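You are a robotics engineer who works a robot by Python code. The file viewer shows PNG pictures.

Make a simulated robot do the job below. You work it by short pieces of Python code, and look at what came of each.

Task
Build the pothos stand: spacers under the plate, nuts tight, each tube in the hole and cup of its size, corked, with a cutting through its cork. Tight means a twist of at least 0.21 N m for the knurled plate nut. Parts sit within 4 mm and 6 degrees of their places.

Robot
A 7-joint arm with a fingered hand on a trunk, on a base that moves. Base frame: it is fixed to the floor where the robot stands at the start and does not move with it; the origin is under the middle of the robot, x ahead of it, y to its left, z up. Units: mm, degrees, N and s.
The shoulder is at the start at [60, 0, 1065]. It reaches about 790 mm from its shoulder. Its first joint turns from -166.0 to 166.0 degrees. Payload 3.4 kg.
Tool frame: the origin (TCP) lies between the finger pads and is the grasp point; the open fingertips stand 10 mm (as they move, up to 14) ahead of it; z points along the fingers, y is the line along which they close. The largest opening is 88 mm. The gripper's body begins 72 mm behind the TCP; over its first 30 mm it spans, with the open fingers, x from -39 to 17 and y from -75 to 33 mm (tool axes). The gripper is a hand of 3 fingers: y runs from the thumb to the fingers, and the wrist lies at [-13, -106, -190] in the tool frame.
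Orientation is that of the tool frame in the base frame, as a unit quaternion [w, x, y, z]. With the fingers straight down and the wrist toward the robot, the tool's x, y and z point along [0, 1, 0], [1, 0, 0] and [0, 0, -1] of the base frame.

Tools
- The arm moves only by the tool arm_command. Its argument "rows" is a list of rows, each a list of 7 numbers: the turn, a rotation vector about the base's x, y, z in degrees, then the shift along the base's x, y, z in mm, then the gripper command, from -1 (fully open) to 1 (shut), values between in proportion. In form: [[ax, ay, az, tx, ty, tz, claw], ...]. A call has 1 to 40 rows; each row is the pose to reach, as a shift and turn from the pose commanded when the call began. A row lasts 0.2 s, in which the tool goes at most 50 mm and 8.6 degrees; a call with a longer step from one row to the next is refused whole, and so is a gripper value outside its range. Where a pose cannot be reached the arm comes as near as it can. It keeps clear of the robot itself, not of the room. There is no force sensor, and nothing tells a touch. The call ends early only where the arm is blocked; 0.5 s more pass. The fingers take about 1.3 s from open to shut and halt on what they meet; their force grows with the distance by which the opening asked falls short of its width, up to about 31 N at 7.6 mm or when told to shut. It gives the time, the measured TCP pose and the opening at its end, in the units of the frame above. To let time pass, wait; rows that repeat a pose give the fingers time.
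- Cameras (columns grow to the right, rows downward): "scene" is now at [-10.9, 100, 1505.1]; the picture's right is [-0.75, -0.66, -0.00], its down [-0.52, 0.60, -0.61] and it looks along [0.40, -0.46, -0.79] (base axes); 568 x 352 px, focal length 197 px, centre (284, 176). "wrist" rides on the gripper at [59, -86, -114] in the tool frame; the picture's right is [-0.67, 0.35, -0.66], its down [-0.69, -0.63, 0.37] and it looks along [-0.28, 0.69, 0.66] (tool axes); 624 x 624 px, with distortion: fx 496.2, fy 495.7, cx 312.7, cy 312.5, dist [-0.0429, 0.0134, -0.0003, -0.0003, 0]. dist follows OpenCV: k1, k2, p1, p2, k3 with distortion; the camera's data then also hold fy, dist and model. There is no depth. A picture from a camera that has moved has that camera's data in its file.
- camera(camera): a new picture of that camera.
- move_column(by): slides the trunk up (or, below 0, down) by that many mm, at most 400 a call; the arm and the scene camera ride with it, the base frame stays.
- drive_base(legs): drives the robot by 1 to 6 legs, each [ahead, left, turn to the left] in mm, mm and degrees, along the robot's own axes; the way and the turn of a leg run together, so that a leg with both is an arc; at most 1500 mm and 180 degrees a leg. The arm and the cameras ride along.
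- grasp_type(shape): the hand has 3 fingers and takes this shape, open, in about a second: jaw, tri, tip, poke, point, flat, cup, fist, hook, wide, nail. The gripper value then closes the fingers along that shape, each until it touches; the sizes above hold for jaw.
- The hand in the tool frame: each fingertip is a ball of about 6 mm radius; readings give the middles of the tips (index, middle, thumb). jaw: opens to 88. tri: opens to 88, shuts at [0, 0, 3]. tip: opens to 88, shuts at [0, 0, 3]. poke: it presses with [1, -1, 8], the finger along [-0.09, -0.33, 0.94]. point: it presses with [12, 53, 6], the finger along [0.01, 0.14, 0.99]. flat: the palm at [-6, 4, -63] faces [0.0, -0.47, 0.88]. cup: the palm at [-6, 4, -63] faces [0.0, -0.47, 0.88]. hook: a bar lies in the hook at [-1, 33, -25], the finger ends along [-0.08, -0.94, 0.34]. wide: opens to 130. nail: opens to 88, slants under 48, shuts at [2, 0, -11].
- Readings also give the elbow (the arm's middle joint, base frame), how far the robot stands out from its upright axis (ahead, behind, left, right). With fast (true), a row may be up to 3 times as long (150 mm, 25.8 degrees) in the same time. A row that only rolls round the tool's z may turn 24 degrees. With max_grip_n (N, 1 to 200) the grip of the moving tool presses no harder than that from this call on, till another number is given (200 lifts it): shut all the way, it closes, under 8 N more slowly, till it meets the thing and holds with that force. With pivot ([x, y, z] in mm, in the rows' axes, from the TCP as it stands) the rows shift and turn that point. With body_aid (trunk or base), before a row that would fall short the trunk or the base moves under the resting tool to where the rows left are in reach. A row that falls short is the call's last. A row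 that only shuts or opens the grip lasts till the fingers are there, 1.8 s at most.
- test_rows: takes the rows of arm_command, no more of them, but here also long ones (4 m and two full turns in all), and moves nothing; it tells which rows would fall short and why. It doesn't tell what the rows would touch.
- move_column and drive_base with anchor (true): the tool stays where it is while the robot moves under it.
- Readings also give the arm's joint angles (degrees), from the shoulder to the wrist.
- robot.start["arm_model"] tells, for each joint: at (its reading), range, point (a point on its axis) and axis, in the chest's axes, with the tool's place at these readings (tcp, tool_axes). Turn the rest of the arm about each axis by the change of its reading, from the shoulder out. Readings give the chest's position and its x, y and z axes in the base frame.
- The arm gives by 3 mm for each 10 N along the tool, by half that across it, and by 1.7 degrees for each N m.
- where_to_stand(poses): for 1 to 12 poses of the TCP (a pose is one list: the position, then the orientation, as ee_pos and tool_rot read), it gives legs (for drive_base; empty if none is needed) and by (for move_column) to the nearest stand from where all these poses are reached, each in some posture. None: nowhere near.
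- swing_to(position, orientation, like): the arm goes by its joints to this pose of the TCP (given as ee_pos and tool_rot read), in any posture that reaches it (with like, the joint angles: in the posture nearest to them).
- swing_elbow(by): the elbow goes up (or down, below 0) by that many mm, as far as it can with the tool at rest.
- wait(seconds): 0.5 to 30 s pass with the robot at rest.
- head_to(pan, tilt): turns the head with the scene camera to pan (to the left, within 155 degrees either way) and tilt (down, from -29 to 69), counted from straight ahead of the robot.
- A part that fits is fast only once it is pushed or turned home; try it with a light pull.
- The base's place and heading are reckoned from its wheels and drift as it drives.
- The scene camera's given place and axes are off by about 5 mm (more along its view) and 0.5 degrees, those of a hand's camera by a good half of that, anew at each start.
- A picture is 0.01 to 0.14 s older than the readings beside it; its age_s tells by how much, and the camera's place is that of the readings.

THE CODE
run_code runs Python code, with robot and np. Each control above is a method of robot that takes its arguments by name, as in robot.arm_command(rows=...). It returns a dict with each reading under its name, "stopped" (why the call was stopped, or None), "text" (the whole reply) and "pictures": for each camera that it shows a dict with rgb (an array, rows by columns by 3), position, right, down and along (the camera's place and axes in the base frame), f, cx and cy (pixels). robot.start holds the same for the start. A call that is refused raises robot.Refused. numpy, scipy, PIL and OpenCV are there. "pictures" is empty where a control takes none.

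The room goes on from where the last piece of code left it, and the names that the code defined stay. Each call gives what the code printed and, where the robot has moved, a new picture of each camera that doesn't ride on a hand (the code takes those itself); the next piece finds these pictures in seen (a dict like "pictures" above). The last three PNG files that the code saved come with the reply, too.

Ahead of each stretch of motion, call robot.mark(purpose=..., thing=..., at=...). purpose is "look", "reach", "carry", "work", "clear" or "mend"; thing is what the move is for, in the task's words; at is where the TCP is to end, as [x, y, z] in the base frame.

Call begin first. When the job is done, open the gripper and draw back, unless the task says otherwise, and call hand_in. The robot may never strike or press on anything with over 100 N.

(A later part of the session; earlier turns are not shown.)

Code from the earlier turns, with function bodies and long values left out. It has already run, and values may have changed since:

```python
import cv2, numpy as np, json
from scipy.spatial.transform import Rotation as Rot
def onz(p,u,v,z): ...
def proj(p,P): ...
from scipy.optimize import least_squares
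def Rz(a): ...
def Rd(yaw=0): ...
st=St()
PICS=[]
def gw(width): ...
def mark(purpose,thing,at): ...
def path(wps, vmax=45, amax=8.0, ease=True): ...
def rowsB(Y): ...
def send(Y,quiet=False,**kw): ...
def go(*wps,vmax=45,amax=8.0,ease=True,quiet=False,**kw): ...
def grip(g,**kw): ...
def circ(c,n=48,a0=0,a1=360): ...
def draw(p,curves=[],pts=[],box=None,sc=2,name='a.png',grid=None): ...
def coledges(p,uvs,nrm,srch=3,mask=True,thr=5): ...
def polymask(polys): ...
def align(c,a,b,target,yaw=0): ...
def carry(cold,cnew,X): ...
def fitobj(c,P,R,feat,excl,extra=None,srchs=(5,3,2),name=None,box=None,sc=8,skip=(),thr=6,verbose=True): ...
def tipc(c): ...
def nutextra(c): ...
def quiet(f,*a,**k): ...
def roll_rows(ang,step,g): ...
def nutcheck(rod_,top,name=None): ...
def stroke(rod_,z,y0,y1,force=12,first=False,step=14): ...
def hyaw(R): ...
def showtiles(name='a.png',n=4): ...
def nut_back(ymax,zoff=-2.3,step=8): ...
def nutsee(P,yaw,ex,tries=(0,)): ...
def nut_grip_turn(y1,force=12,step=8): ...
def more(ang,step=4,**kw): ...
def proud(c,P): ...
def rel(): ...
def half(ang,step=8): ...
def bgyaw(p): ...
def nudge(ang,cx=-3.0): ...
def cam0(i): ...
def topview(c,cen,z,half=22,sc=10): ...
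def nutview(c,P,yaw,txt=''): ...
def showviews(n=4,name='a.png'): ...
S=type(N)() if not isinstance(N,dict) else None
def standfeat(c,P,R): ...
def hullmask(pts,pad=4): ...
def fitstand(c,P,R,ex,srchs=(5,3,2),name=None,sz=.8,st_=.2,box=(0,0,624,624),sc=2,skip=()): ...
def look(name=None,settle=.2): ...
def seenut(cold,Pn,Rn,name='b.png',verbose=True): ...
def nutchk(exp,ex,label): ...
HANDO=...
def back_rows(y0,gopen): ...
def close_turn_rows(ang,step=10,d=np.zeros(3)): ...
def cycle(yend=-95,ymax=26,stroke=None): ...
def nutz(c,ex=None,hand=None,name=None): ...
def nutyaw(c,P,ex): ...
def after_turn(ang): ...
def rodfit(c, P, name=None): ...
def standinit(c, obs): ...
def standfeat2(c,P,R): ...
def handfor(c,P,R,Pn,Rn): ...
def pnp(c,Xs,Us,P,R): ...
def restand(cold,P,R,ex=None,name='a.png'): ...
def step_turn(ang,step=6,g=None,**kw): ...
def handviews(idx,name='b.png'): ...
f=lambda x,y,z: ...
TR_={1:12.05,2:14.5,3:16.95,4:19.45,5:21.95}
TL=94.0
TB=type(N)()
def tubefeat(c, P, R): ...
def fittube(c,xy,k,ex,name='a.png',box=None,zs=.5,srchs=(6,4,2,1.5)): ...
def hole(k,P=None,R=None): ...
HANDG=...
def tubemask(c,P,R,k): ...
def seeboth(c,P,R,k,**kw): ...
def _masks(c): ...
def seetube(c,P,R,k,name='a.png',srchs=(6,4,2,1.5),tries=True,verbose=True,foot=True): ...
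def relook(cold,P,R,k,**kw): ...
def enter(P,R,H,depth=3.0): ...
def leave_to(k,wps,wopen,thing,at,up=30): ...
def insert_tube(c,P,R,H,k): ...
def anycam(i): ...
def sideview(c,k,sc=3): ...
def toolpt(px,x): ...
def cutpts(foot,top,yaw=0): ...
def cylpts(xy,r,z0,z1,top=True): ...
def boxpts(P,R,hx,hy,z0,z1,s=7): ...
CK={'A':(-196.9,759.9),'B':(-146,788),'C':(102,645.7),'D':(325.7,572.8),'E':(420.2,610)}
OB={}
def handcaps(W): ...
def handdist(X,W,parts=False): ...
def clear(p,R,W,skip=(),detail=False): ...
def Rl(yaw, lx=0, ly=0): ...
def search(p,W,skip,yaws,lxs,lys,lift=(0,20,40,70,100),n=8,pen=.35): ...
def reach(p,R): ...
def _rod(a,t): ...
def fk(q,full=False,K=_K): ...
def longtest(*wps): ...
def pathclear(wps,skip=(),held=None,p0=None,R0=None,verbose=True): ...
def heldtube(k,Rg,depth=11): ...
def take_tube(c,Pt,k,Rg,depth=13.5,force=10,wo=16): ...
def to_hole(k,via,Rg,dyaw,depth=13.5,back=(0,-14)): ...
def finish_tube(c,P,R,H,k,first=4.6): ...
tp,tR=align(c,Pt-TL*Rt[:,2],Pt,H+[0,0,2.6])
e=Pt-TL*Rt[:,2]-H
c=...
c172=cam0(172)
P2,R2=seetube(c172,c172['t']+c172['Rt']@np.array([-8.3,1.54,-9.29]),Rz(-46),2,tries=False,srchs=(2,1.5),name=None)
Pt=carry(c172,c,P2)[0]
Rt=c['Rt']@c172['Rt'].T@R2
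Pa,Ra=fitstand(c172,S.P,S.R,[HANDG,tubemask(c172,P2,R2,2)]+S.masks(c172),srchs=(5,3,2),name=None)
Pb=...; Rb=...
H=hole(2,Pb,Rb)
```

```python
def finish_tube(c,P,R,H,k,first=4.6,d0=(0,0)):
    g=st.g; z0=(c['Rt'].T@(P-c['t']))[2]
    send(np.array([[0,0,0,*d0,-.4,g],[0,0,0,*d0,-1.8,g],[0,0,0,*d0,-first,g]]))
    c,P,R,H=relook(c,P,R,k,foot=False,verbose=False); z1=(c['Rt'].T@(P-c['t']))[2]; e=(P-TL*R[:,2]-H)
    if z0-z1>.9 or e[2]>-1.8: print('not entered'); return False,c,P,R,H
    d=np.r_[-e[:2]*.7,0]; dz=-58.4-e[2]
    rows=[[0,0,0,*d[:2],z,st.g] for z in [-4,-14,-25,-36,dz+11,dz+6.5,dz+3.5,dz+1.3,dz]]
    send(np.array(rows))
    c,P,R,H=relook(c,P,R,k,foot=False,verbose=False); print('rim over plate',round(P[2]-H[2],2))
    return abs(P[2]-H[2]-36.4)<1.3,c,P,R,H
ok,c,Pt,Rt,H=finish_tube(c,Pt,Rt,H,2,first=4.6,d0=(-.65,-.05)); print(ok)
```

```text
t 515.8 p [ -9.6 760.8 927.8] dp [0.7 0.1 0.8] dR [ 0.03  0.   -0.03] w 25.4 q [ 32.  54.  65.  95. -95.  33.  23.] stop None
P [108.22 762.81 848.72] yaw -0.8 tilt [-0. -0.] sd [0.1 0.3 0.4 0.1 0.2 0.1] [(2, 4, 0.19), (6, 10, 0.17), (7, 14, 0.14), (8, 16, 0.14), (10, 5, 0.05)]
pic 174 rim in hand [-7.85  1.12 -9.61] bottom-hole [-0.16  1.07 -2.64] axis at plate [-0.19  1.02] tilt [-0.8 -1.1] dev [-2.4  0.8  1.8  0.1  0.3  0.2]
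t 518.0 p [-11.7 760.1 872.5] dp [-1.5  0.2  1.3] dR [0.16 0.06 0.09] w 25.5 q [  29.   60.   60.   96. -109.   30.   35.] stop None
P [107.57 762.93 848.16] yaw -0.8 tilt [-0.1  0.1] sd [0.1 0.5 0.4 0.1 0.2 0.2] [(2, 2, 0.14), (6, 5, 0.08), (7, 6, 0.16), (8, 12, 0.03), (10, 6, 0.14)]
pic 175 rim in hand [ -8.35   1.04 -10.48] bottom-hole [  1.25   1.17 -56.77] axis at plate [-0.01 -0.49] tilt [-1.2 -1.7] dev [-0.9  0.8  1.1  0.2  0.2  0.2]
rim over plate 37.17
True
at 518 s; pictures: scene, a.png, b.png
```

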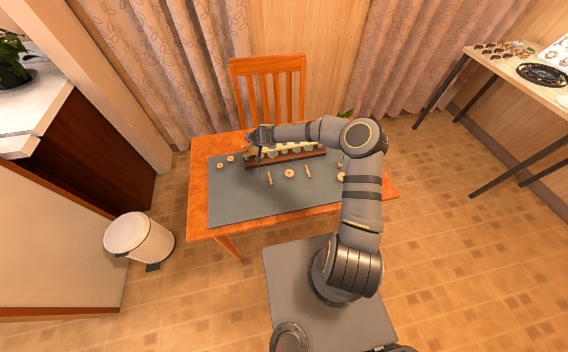

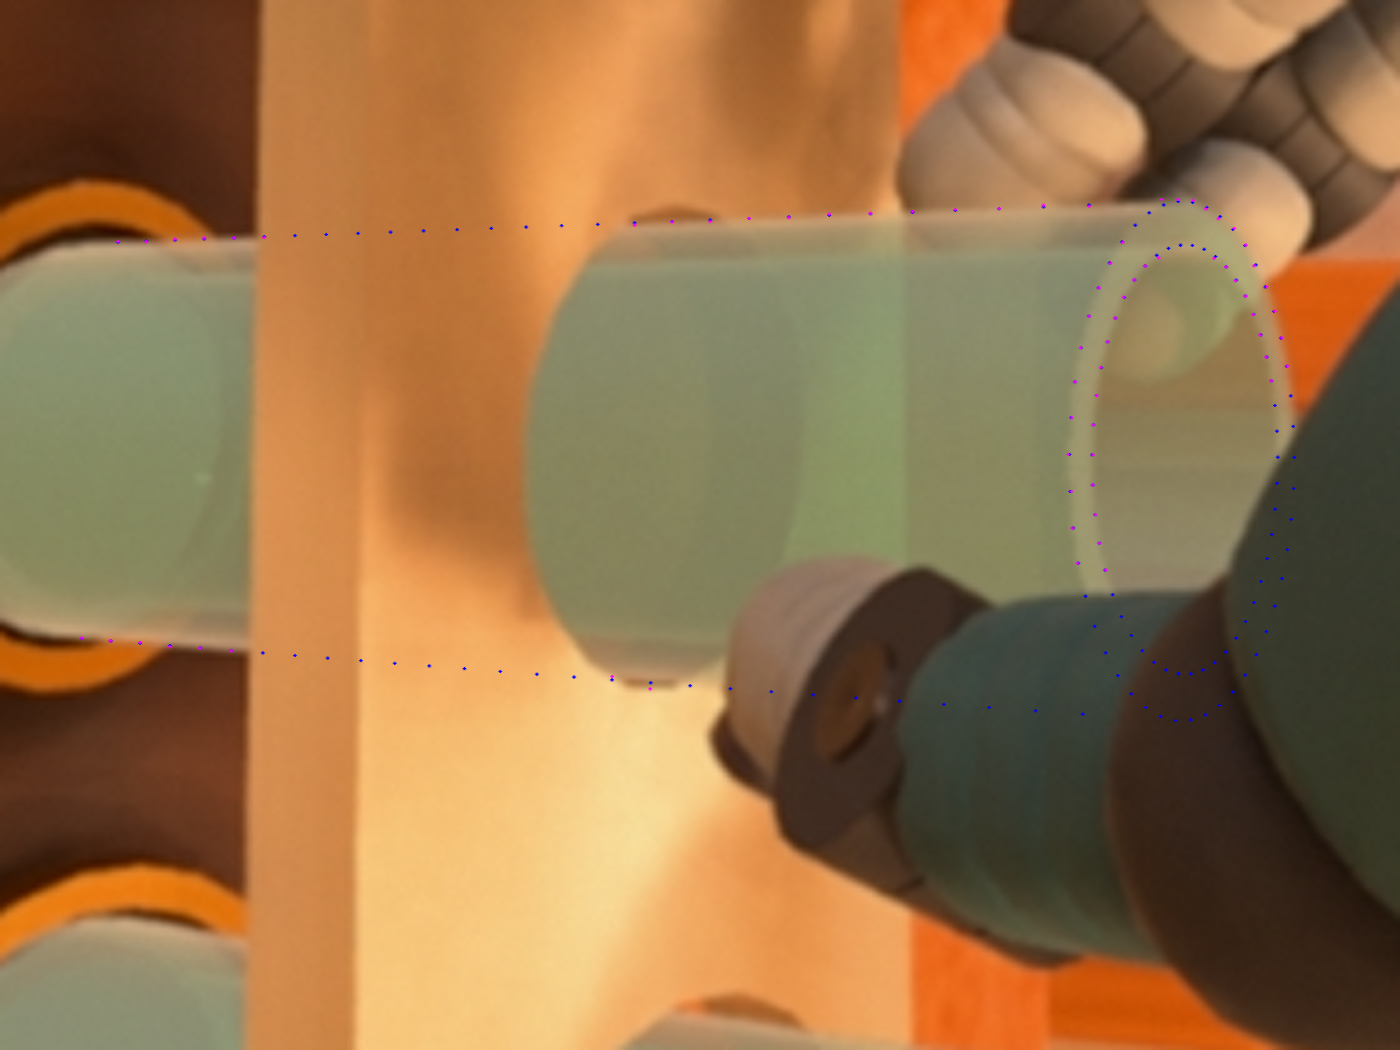

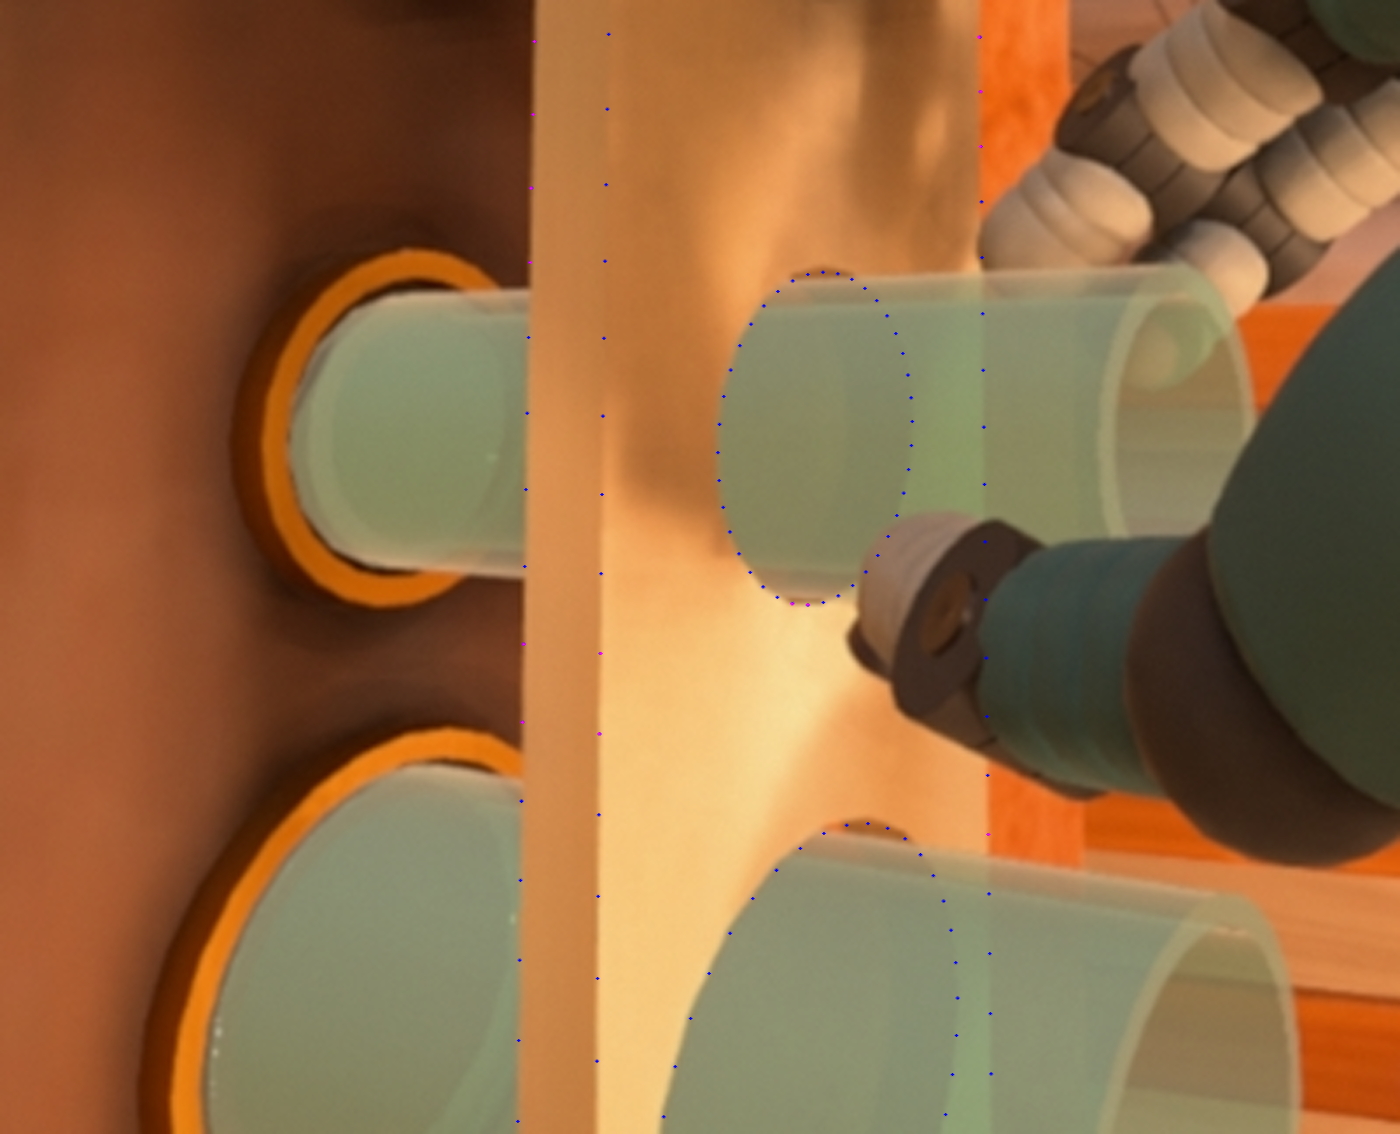

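```python
Ps,Rs=fitstand(c,S.P,S.R,[HANDG]+S.masks(c)+[np.array([[200,378],[400,378],[400,470],[200,470]])],srchs=(3,2,1.2),name=None)
H=hole(2,Ps,Rs); print(H)
for nm,(x,y) in dict(outer_top_near=(263/3.5,300+440/3.5),inner_top_near=(289/3.5,300+445/3.5),outer_bot_near=(232/3.5,300+440/3.5),outer_top_l=(410/3.5,300+249/3.5),outer_top_r=(385/3.5,300+606/3.5),inner_l=(405/3.5,300+279/3.5),inner_r=(390/3.5,300+577/3.5)).items():
    print(nm,[(z,(onz(c,x-.36,y-.36,z)-H)[:2].round(1).tolist()) for z in (790.5,792.5,794.5)])
TB.r=TR_[2]
draw(c,[circ([*H[:2],790.8,14.5]),circ([*H[:2],790.5,19.2])],box=(50,355,170,490),sc=9,name='a.png',grid=10)
```

```text
P [107.58 762.97 848.13] yaw -0.8 tilt [-0.1  0.1] sd [0.1 0.5 0.4 0.1 0.2 0.2] [(2, 2, 0.14), (6, 5, 0.09), (7, 9, 0.13), (8, 16, 0.05), (10, 6, 0.16)]
[ -8.21437934 764.49958245 848.0241952 ]
outer_top_near [(790.5, [0.8, -15.3]), (792.5, [0.6, -16.8]), (794.5, [0.4, -18.3])]
inner_top_near [(790.5, [1.7, -12.2]), (792.5, [1.4, -13.8]), (794.5, [1.2, -15.3])]
outer_bot_near [(790.5, [0.5, -18.8]), (792.5, [0.2, -20.3]), (794.5, [0.0, -21.7])]
outer_top_l [(790.5, [-18.0, 2.8]), (792.5, [-18.0, 1.0]), (794.5, [-18.0, -0.7])]
outer_top_r [(790.5, [20.0, 0.1]), (792.5, [19.5, -1.6]), (794.5, [19.0, -3.3])]
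inner_l [(790.5, [-14.7, 2.2]), (792.5, [-14.7, 0.4]), (794.5, [-14.8, -1.3])]
inner_r [(790.5, [17.0, 0.8]), (792.5, [16.6, -1.0]), (794.5, [16.1, -2.7])]
at 518 s; pictures: a.png
```

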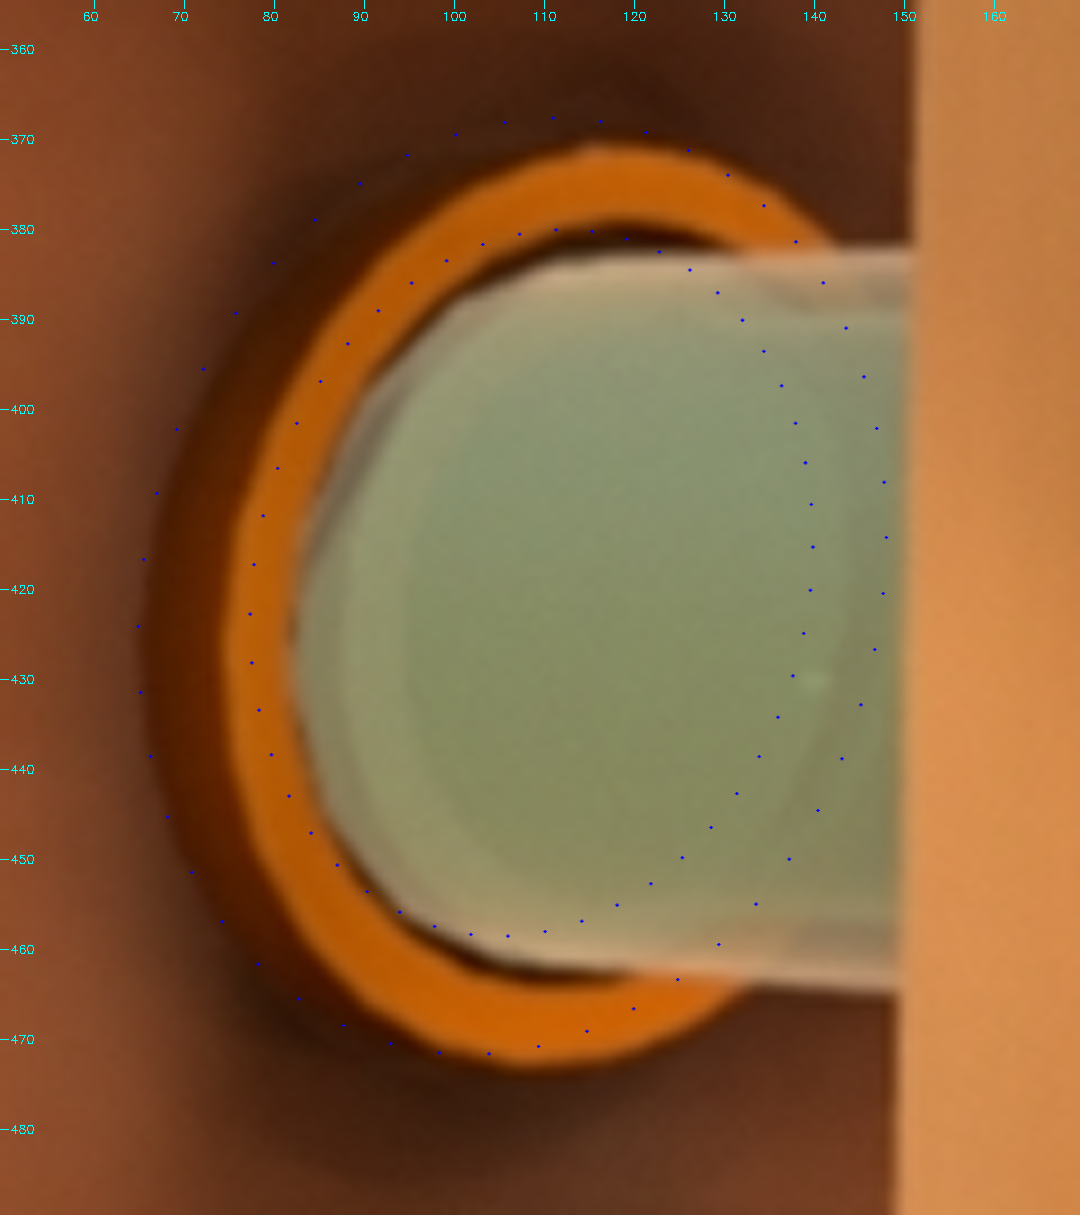

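```python
print(CK)
c168=cam0(168); c169=cam0(169)
def cc(c,P,name,half=55,sc=9):
    x,y=proj(c,P)[0]; draw(c,[],box=(x-half,y-half,x+half,y+half),sc=sc,name=name,grid=10)
cc(c168,[325.7,572.8,775],'a.png'); cc(c168,[420.2,610,775],'b.png')
# which stored pictures see each cork well
for n,xy in dict(A=(-196.2,758.6),B=(-145.7,788.1),C=(102,645.7),D=(325.7,572.8),E=(420.2,610)).items():
    out=[]
    for i in range(len(PICS)):
        try: ci=cam0(i)
        except Exception: continue
        P=np.r_[xy,775]; d=P-ci['position']
        if d@ci['along']<30: continue
        q=proj(ci,P)[0]
        if 30<q[0]<594 and 30<q[1]<594 and abs(np.degrees(np.arccos(d@ci['along']/np.linalg.norm(d))))<42 and (q[0]<230 or q[1]<230):
            out.append((round(np.linalg.norm(d)),i,round(np.degrees(np.arcsin(-d[2]/np.linalg.norm(d))))))
    print(n,sorted(out)[:10])
```

```text
{'A': (-196.9, 759.9), 'B': (-146, 788), 'C': (102, 645.7), 'D': (325.7, 572.8), 'E': (420.2, 610)}
A [(235, 16, 36), (241, 75, 53), (244, 83, 52), (246, 65, 52), (248, 63, 51), (250, 61, 51), (251, 67, 51), (253, 56, 51), (253, 58, 51), (254, 69, 50)]
B [(175, 13, 38), (217, 12, 51), (226, 77, 59), (227, 78, 59), (227, 79, 59), (227, 80, 59), (227, 86, 58), (227, 87, 58), (228, 85, 58), (235, 76, 56)]
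C [(212, 9, 36), (215, 7, 36), (215, 8, 37), (243, 6, 44), (246, 146, 63), (484, 170, 16), (485, 169, 16)]
D [(363, 9, 20), (364, 7, 20), (364, 8, 21), (380, 6, 26), (440, 1, 73), (604, 0, 51)]
E [(251, 170, 33), (252, 169, 33), (289, 168, 36), (298, 151, 35), (458, 9, 16), (459, 7, 16), (459, 8, 16), (471, 1, 63), (472, 6, 21), (623, 0, 49)]
at 518 s; pictures: a.png, b.png
```

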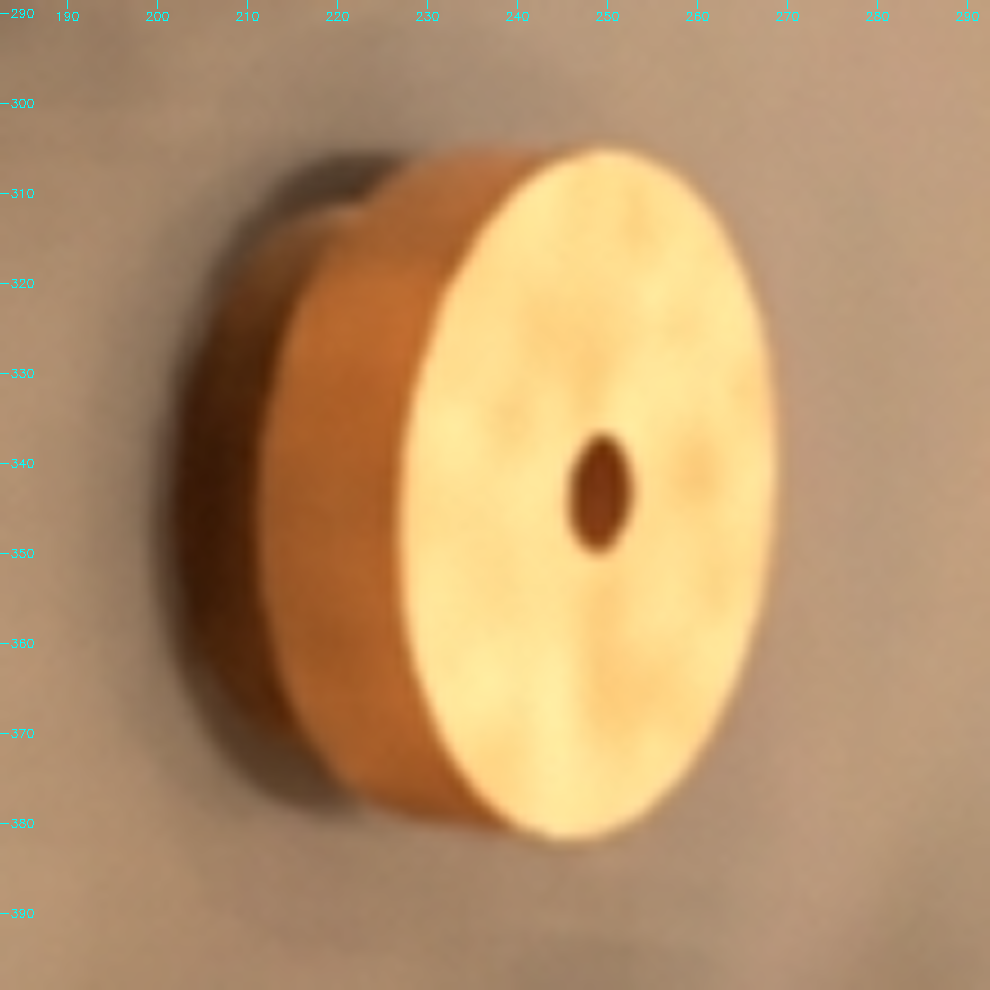

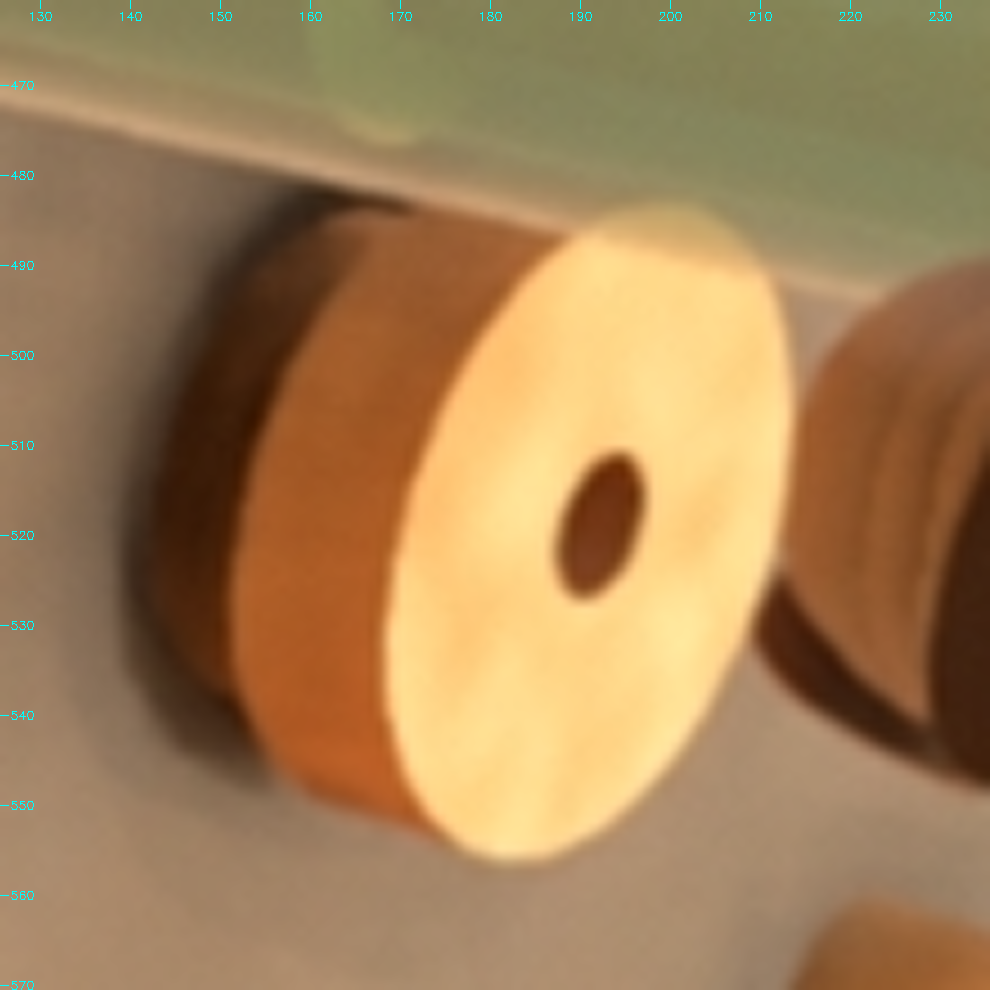

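```python
class KK: rh=17.;th=10.;rp=14.;lp=10.;ro=3.85;ids=(0,1,2,3,4,5)
def corkfeat(c,P,R):
    o=(c['position']-P)@R; d=-o[:2]; D=np.linalg.norm(d); d=np.r_[d/D,0]; nn=np.cross([0,0,1],d); X=[];T=[];id_=[]
    def arc(rr,z,a,i):
        a=np.radians(a)[:,None]; X.extend([0,0,z]+rr*(np.cos(a)*d+np.sin(a)*nn)); T.extend(-np.sin(a)*d+np.cos(a)*nn); id_.extend([i]*len(a))
    def sil(r,zs,i):
        k=np.sqrt(max(0,1-(r/D)**2))
        for sg in (-1,1): X.extend(zs[:,None]*[0,0,1.]+r*(sg*nn*k-d*r/D)); T.extend([[0,0,1.]]*len(zs)); id_.extend([i]*len(zs))
    arc(KK.rh,0,np.linspace(0,360,48,endpoint=False),0); arc(KK.ro,0,np.linspace(0,360,16,endpoint=False),1)
    arc(KK.rh,-KK.th,np.linspace(108,252,24),2); sil(KK.rh,np.linspace(-2.5,-KK.th+1,4),3)
    arc(KK.rp,-KK.th-KK.lp,np.linspace(108,252,24),4); sil(KK.rp,np.linspace(-KK.th-KK.lp+.5,-KK.th-3,4),5)
    X,T,id_=np.array(X),np.array(T,float),np.array(id_)
    # plug points hidden by the head
    t=(-KK.th-X[:,2])/(o[2]-X[:,2]); Q=X+t[:,None]*(o-X); hid=(id_>=4)&(np.linalg.norm(Q[:,:2],axis=1)<KK.rh+.9)
    id_[hid|~np.isin(id_,KK.ids)]=-1
    return X,T,id_
def sizecork(c,P,dims,excl=[],srchs=(4,3,2,1.5),name=None,thr=4,fixH=True):
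    x=np.r_[P,dims]; M=polymask(excl)
    def setd(x): KK.rh,KK.th,KK.rp,KK.lp,KK.ro=x[3:8]
    for s_ in srchs:
        setd(x); X,T,id_=corkfeat(c,x[:3],np.eye(3)); Xw=x[:3]+X; q=proj(c,Xw); t=proj(c,Xw+.1*T)-q; t/=np.linalg.norm(t,axis=1)[:,None]; Nn=np.c_[t[:,1],-t[:,0]]
        E,ok,bb=coledges(c,q,Nn,s_,mask=False,thr=thr); Ei=np.clip(E.round().astype(int),0,623); ok&=(M[Ei[:,1],Ei[:,0]]==0)&(id_>=0)
        def ee(x):
            setd(x); return ((proj(c,x[:3]+corkfeat(c,x[:3],np.eye(3))[0])-E)*Nn).sum(1)[ok]
        def res(x):
            e=ee(x); return np.r_[np.sign(e)*np.sqrt(2*(np.sqrt(1+(e/.3)**2)-1))*.6,(x[2]-x[4]-x[6]-763.3)/.1,(x[3:]-dims)/3,(x[2]-783.4)/.5]
        so=least_squares(res,x,method='lm'); x=so.x
    e=ee(x); print('P',x[:3].round(1),'rh th rp lp ro',x[3:].round(2),[(int(k),int((id_[ok]==k).sum()),float(np.median(np.abs(e[id_[ok]==k])).round(2))) for k in set(id_[ok])])
    if name:
        a,b=proj(c,x[:3]-[0,0,10])[0]; draw(c,[(x[:3]+X)[id_>=0]],[E[ok]],box=(a-60,b-60,a+60,b+60),sc=8,name=name)
    return x
KK.ids=(0,1,2,3,4,5)
xD=sizecork(c168,onz(c168,249.3,343.3,783.4),np.array([22.,10,19.3,10,3.85]),name='a.png')
xE=sizecork(c168,onz(c168,192.3,519,783.4),np.array([17.,10,14.3,10,3.85]),name='b.png')
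c9=cam0(9); q=proj(c9,[102,645.7,783.4])[0]; print(q)
xC=sizecork(c9,np.array([102,645.7,783.4]),np.array([19.5,10,16.8,10,3.85]),srchs=(6,4,3,2,1.5),name='w.png')
```

```text
P [325.5 571.9 782.8] rh th rp lp ro [23.04 10.95 22.84  8.54  3.73] [(0, 48, 0.1), (1, 16, 0.08), (2, 23, 0.14), (3, 6, 0.26), (4, 22, 0.22), (5, 4, 0.41)]
P [420.8 608.4 783.5] rh th rp lp ro [17.94 11.03 17.08  9.2   3.85] [(0, 48, 0.15), (1, 16, 0.04), (2, 22, 0.09), (3, 5, 0.35), (4, 20, 0.3)]
[209.21637208 249.28368337]
P [102.2 645.3 784. ] rh th rp lp ro [20.38 10.91 16.38  9.78  3.9 ] [(0, 48, 0.07), (1, 16, 0.05), (2, 24, 0.08), (3, 6, 0.37), (4, 20, 0.08)]
at 518 s; pictures: a.png, b.png, w.png
```

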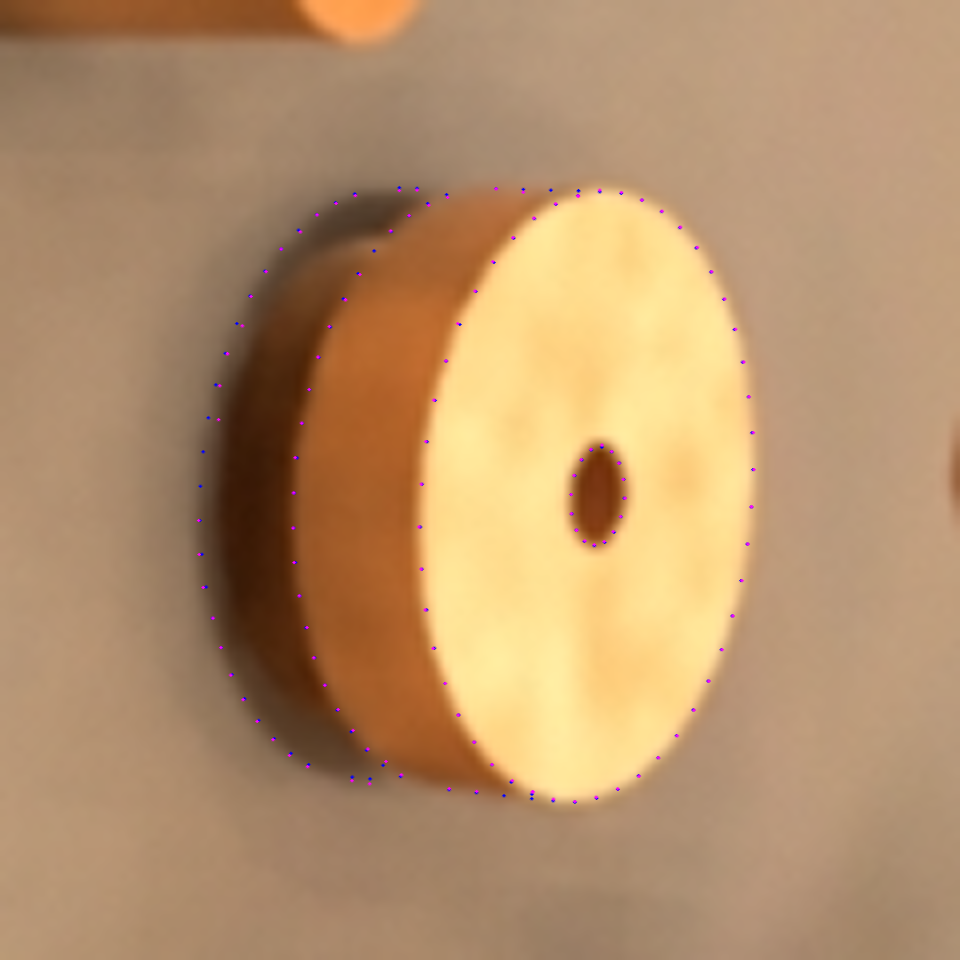

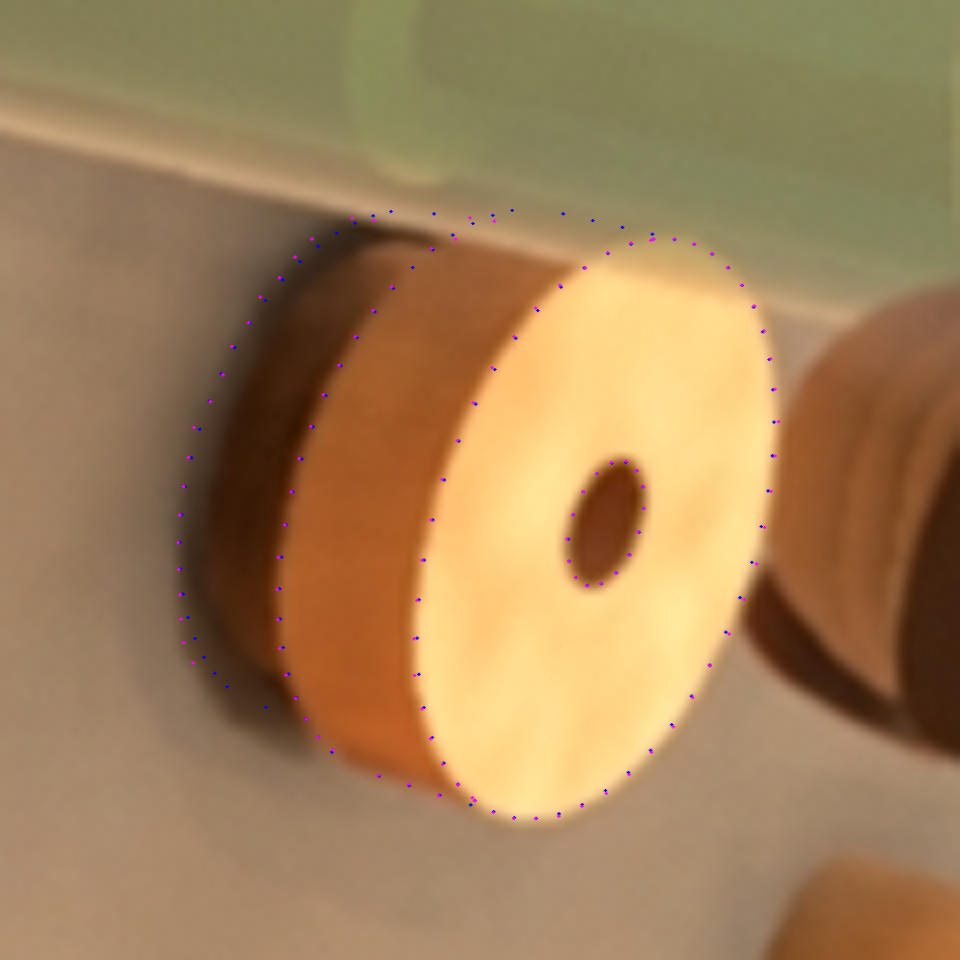

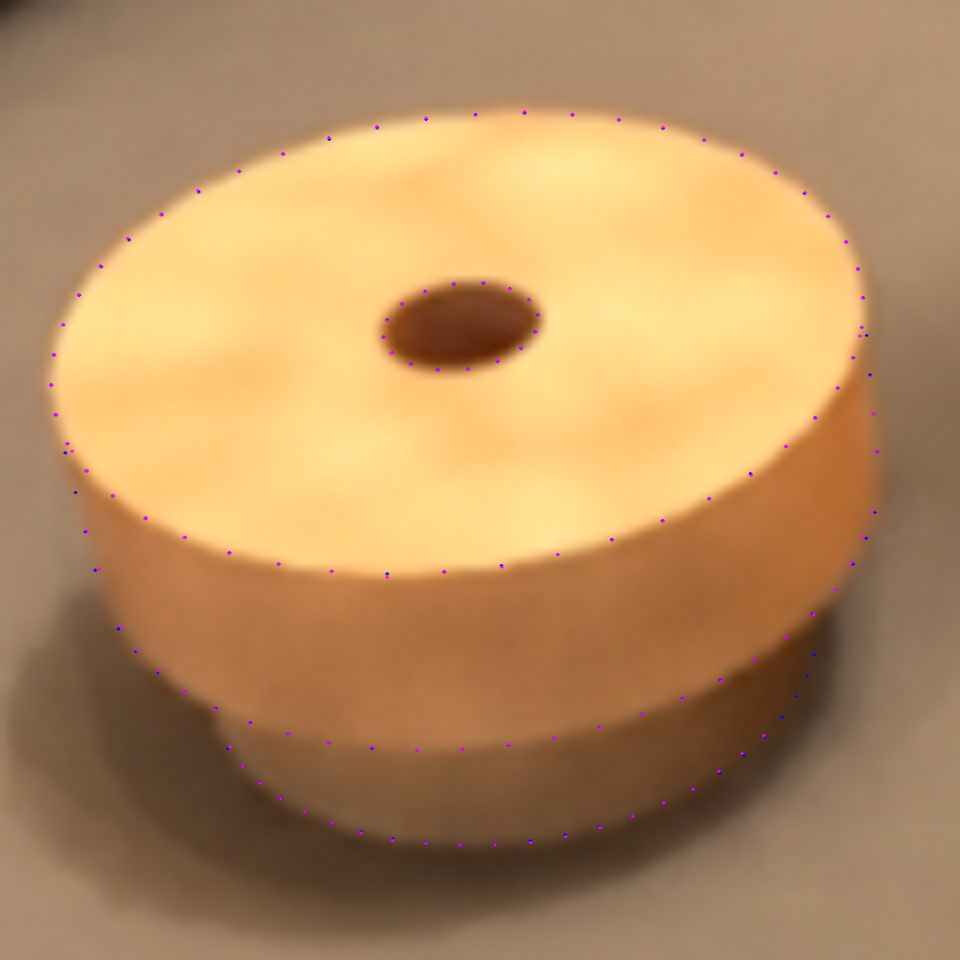

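```python
S.placed[2]=True; OB['t2']=cylpts(hole(2),TR_[2],848,885,False)
CKT={2:'B',1:'A',4:'C',5:'D',3:'E'}; CK['D']=(325.5,572.2); CK['E']=(420.7,608.8); CK['A']=(-196.2,758.6)
for k in (2,1,4):
    xy=CK[CKT[k]]; W=2*TR_[k]+2+16
    for yaw in (-30,-15,0,15,30,45):
        R=Rd(yaw); p=np.r_[xy,778.3]-R@np.array([-1.6,-.3,2.5])
        print(k,yaw,[clear(p+[0,0,h],R,W,('c'+CKT[k],'mat'),True) for h in (0,30)],np.linalg.norm(p+R@[-13,-106,-190]-[120,208,1064]).round(0),longtest((p+[0,0,150],R),(p,R))[:60])
```

```text
2 -30 [(9.5, 'cA', 'tmid'), (24.2, 'cA', 'ttip')] 581.0 would fall short: row 2 (row 2: the arm is stretched; short 
2 -15 [(17.2, 'cA', 'tmid'), (28.8, 'cA', 'ttip')] 560.0 every row is in reach
2 0 [(19.7, 'nut-1', 'wrist'), (33.5, 'nut-1', 'body')] 546.0 every row is in reach
2 15 [(10.5, 'nut-1', 'wrist'), (26.9, 'nut-1', 'body')] 540.0 every row is in reach
2 30 [(2.6, 'nut-1', 'wrist'), (19.8, 'nut-1', 'body')] 542.0 every row is in reach
2 45 [(-8.7, 'nut-1', 'body'), (18.7, 'plate', 'tbase')] 553.0 every row is in reach
1 -30 [(2.4, 'cB', 'mmid'), (20.8, 'cB', 'mtip')] 586.0 would fall short: row 1, 2 (row 1: the arm is stretched; sho
1 -15 [(9.2, 'cB', 'mmid'), (23.3, 'cB', 'mtip')] 564.0 every row is in reach
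1 0 [(17.6, 'cB', 'mmid'), (27.9, 'cB', 'mtip')] 547.0 every row is in reach
1 15 [(25.5, 'cB', 'mtip'), (33.6, 'cB', 'mtip')] 538.0 every row is in reach
1 30 [(32.9, 'cB', 'mtip'), (39.7, 'cB', 'mtip')] 538.0 every row is in reach
1 45 [(33.3, 'cB', 'ttip'), (40.4, 'cB', 'ttip')] 545.0 every row is in reach
4 -30 [(24.0, 'base', 'iprox'), (34.5, 'base', 'itip')] 358.0 every row is in reach
4 -15 [(21.8, 'base', 'iprox'), (32.9, 'base', 'itip')] 347.0 every row is in reach
4 0 [(21.7, 'base', 'mprox'), (33.3, 'base', 'mtip')] 345.0 every row is in reach
4 15 [(21.7, 'base', 'mprox'), (32.7, 'base', 'mtip')] 352.0 every row is in reach
4 30 [(24.0, 'base', 'mprox'), (34.4, 'base', 'mtip')] 367.0 every row is in reach
4 45 [(29.0, 'base', 'mprox'), (38.2, 'base', 'mtip')] 388.0 every row is in reach
at 518 s; pictures: scene
```

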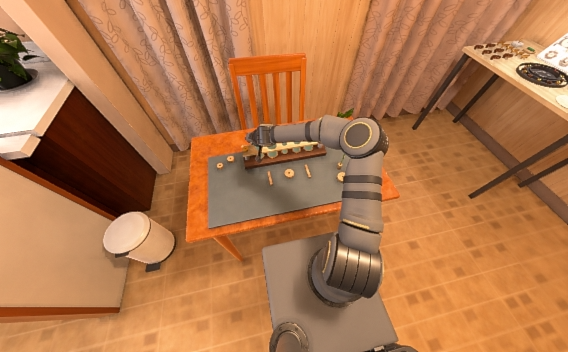

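```python
Rg=Rd(-5); off=np.array([-1.6,-.3,2.5]); pB=np.r_[CK['B'],778.3]-Rg@off
g0=st.g; st.g=gw(45)
wps=[(st.p+[0,0,36],st.R),((-60,765,925),Rl(25,0,-16)),((-135,782,880),Rl(-2,0,-2),gw(48)),(pB+[0,0,28],Rg,gw(48))]
pathclear(wps,skip=('t2','cB')); st.g=g0
mark('clear','tube 2',st.p+[0,0,36]); grip(gw(45))
c2=look('b.png')
Y=path(wps,vmax=38); print(robot.test_rows(rows=rowsB(Y))['text'][:60])
mark('reach','cork of tube 2',pB); send(Y)
c=look('w.png')
def setcork(k): KK.rh=TR_[k]+1.0; KK.th=11.; KK.rp=TR_[k]-3.05; KK.lp=9.3; KK.ro=3.85
def fitcork(c,xy,k,ex,name='a.png',srchs=(6,4,2,1.5),z=783.5):
    setcork(k); KK.ids=(0,1,2,3)
    return fitobj(c,np.r_[xy,z],np.eye(3),corkfeat,ex,extra=lambda P_,R_:np.r_[np.degrees(R_[:2,2])/.2,(P_[2]-z)/.6,Rot.from_matrix(R_).as_rotvec()[2]*100],srchs=srchs,name=name,sc=7,thr=4)
Pc,Rc=fitcork(c,CK['B'],2,[HANDO])
```

```text
hand (16.7, 't5', 'ttip', [-10.0, 760.0, 880.0]) | held None
t 519.5 p [-10.7 759.3 871.6] dp [-0.6 -0.6  0.4] dR [ 0.03  0.   -0.03] w 44.2 q [  29.   60.   60.   96. -109.   30.   35.] stop None
every row is in reach
fingertips at the last pose, as now be
t 522.1 p [-149.8  787.1  809.8] dp [-2.3 -1.3  1. ] dR [-0.18 -0.44  0.1 ] w 45.8 q [ -9.  80.  53.  50. -94.  53.  72.] stop None
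P [-145.97  789.4   783.17] yaw 0.0 tilt [0. 0.] sd [0.1 0.1 0.2 0.2 0.2 0.6] [(0, 40, 0.07), (1, 16, 0.51), (2, 23, 0.11), (3, 3, 0.17)]
at 522 s; pictures: scene, b.png, w.png, a.png
```

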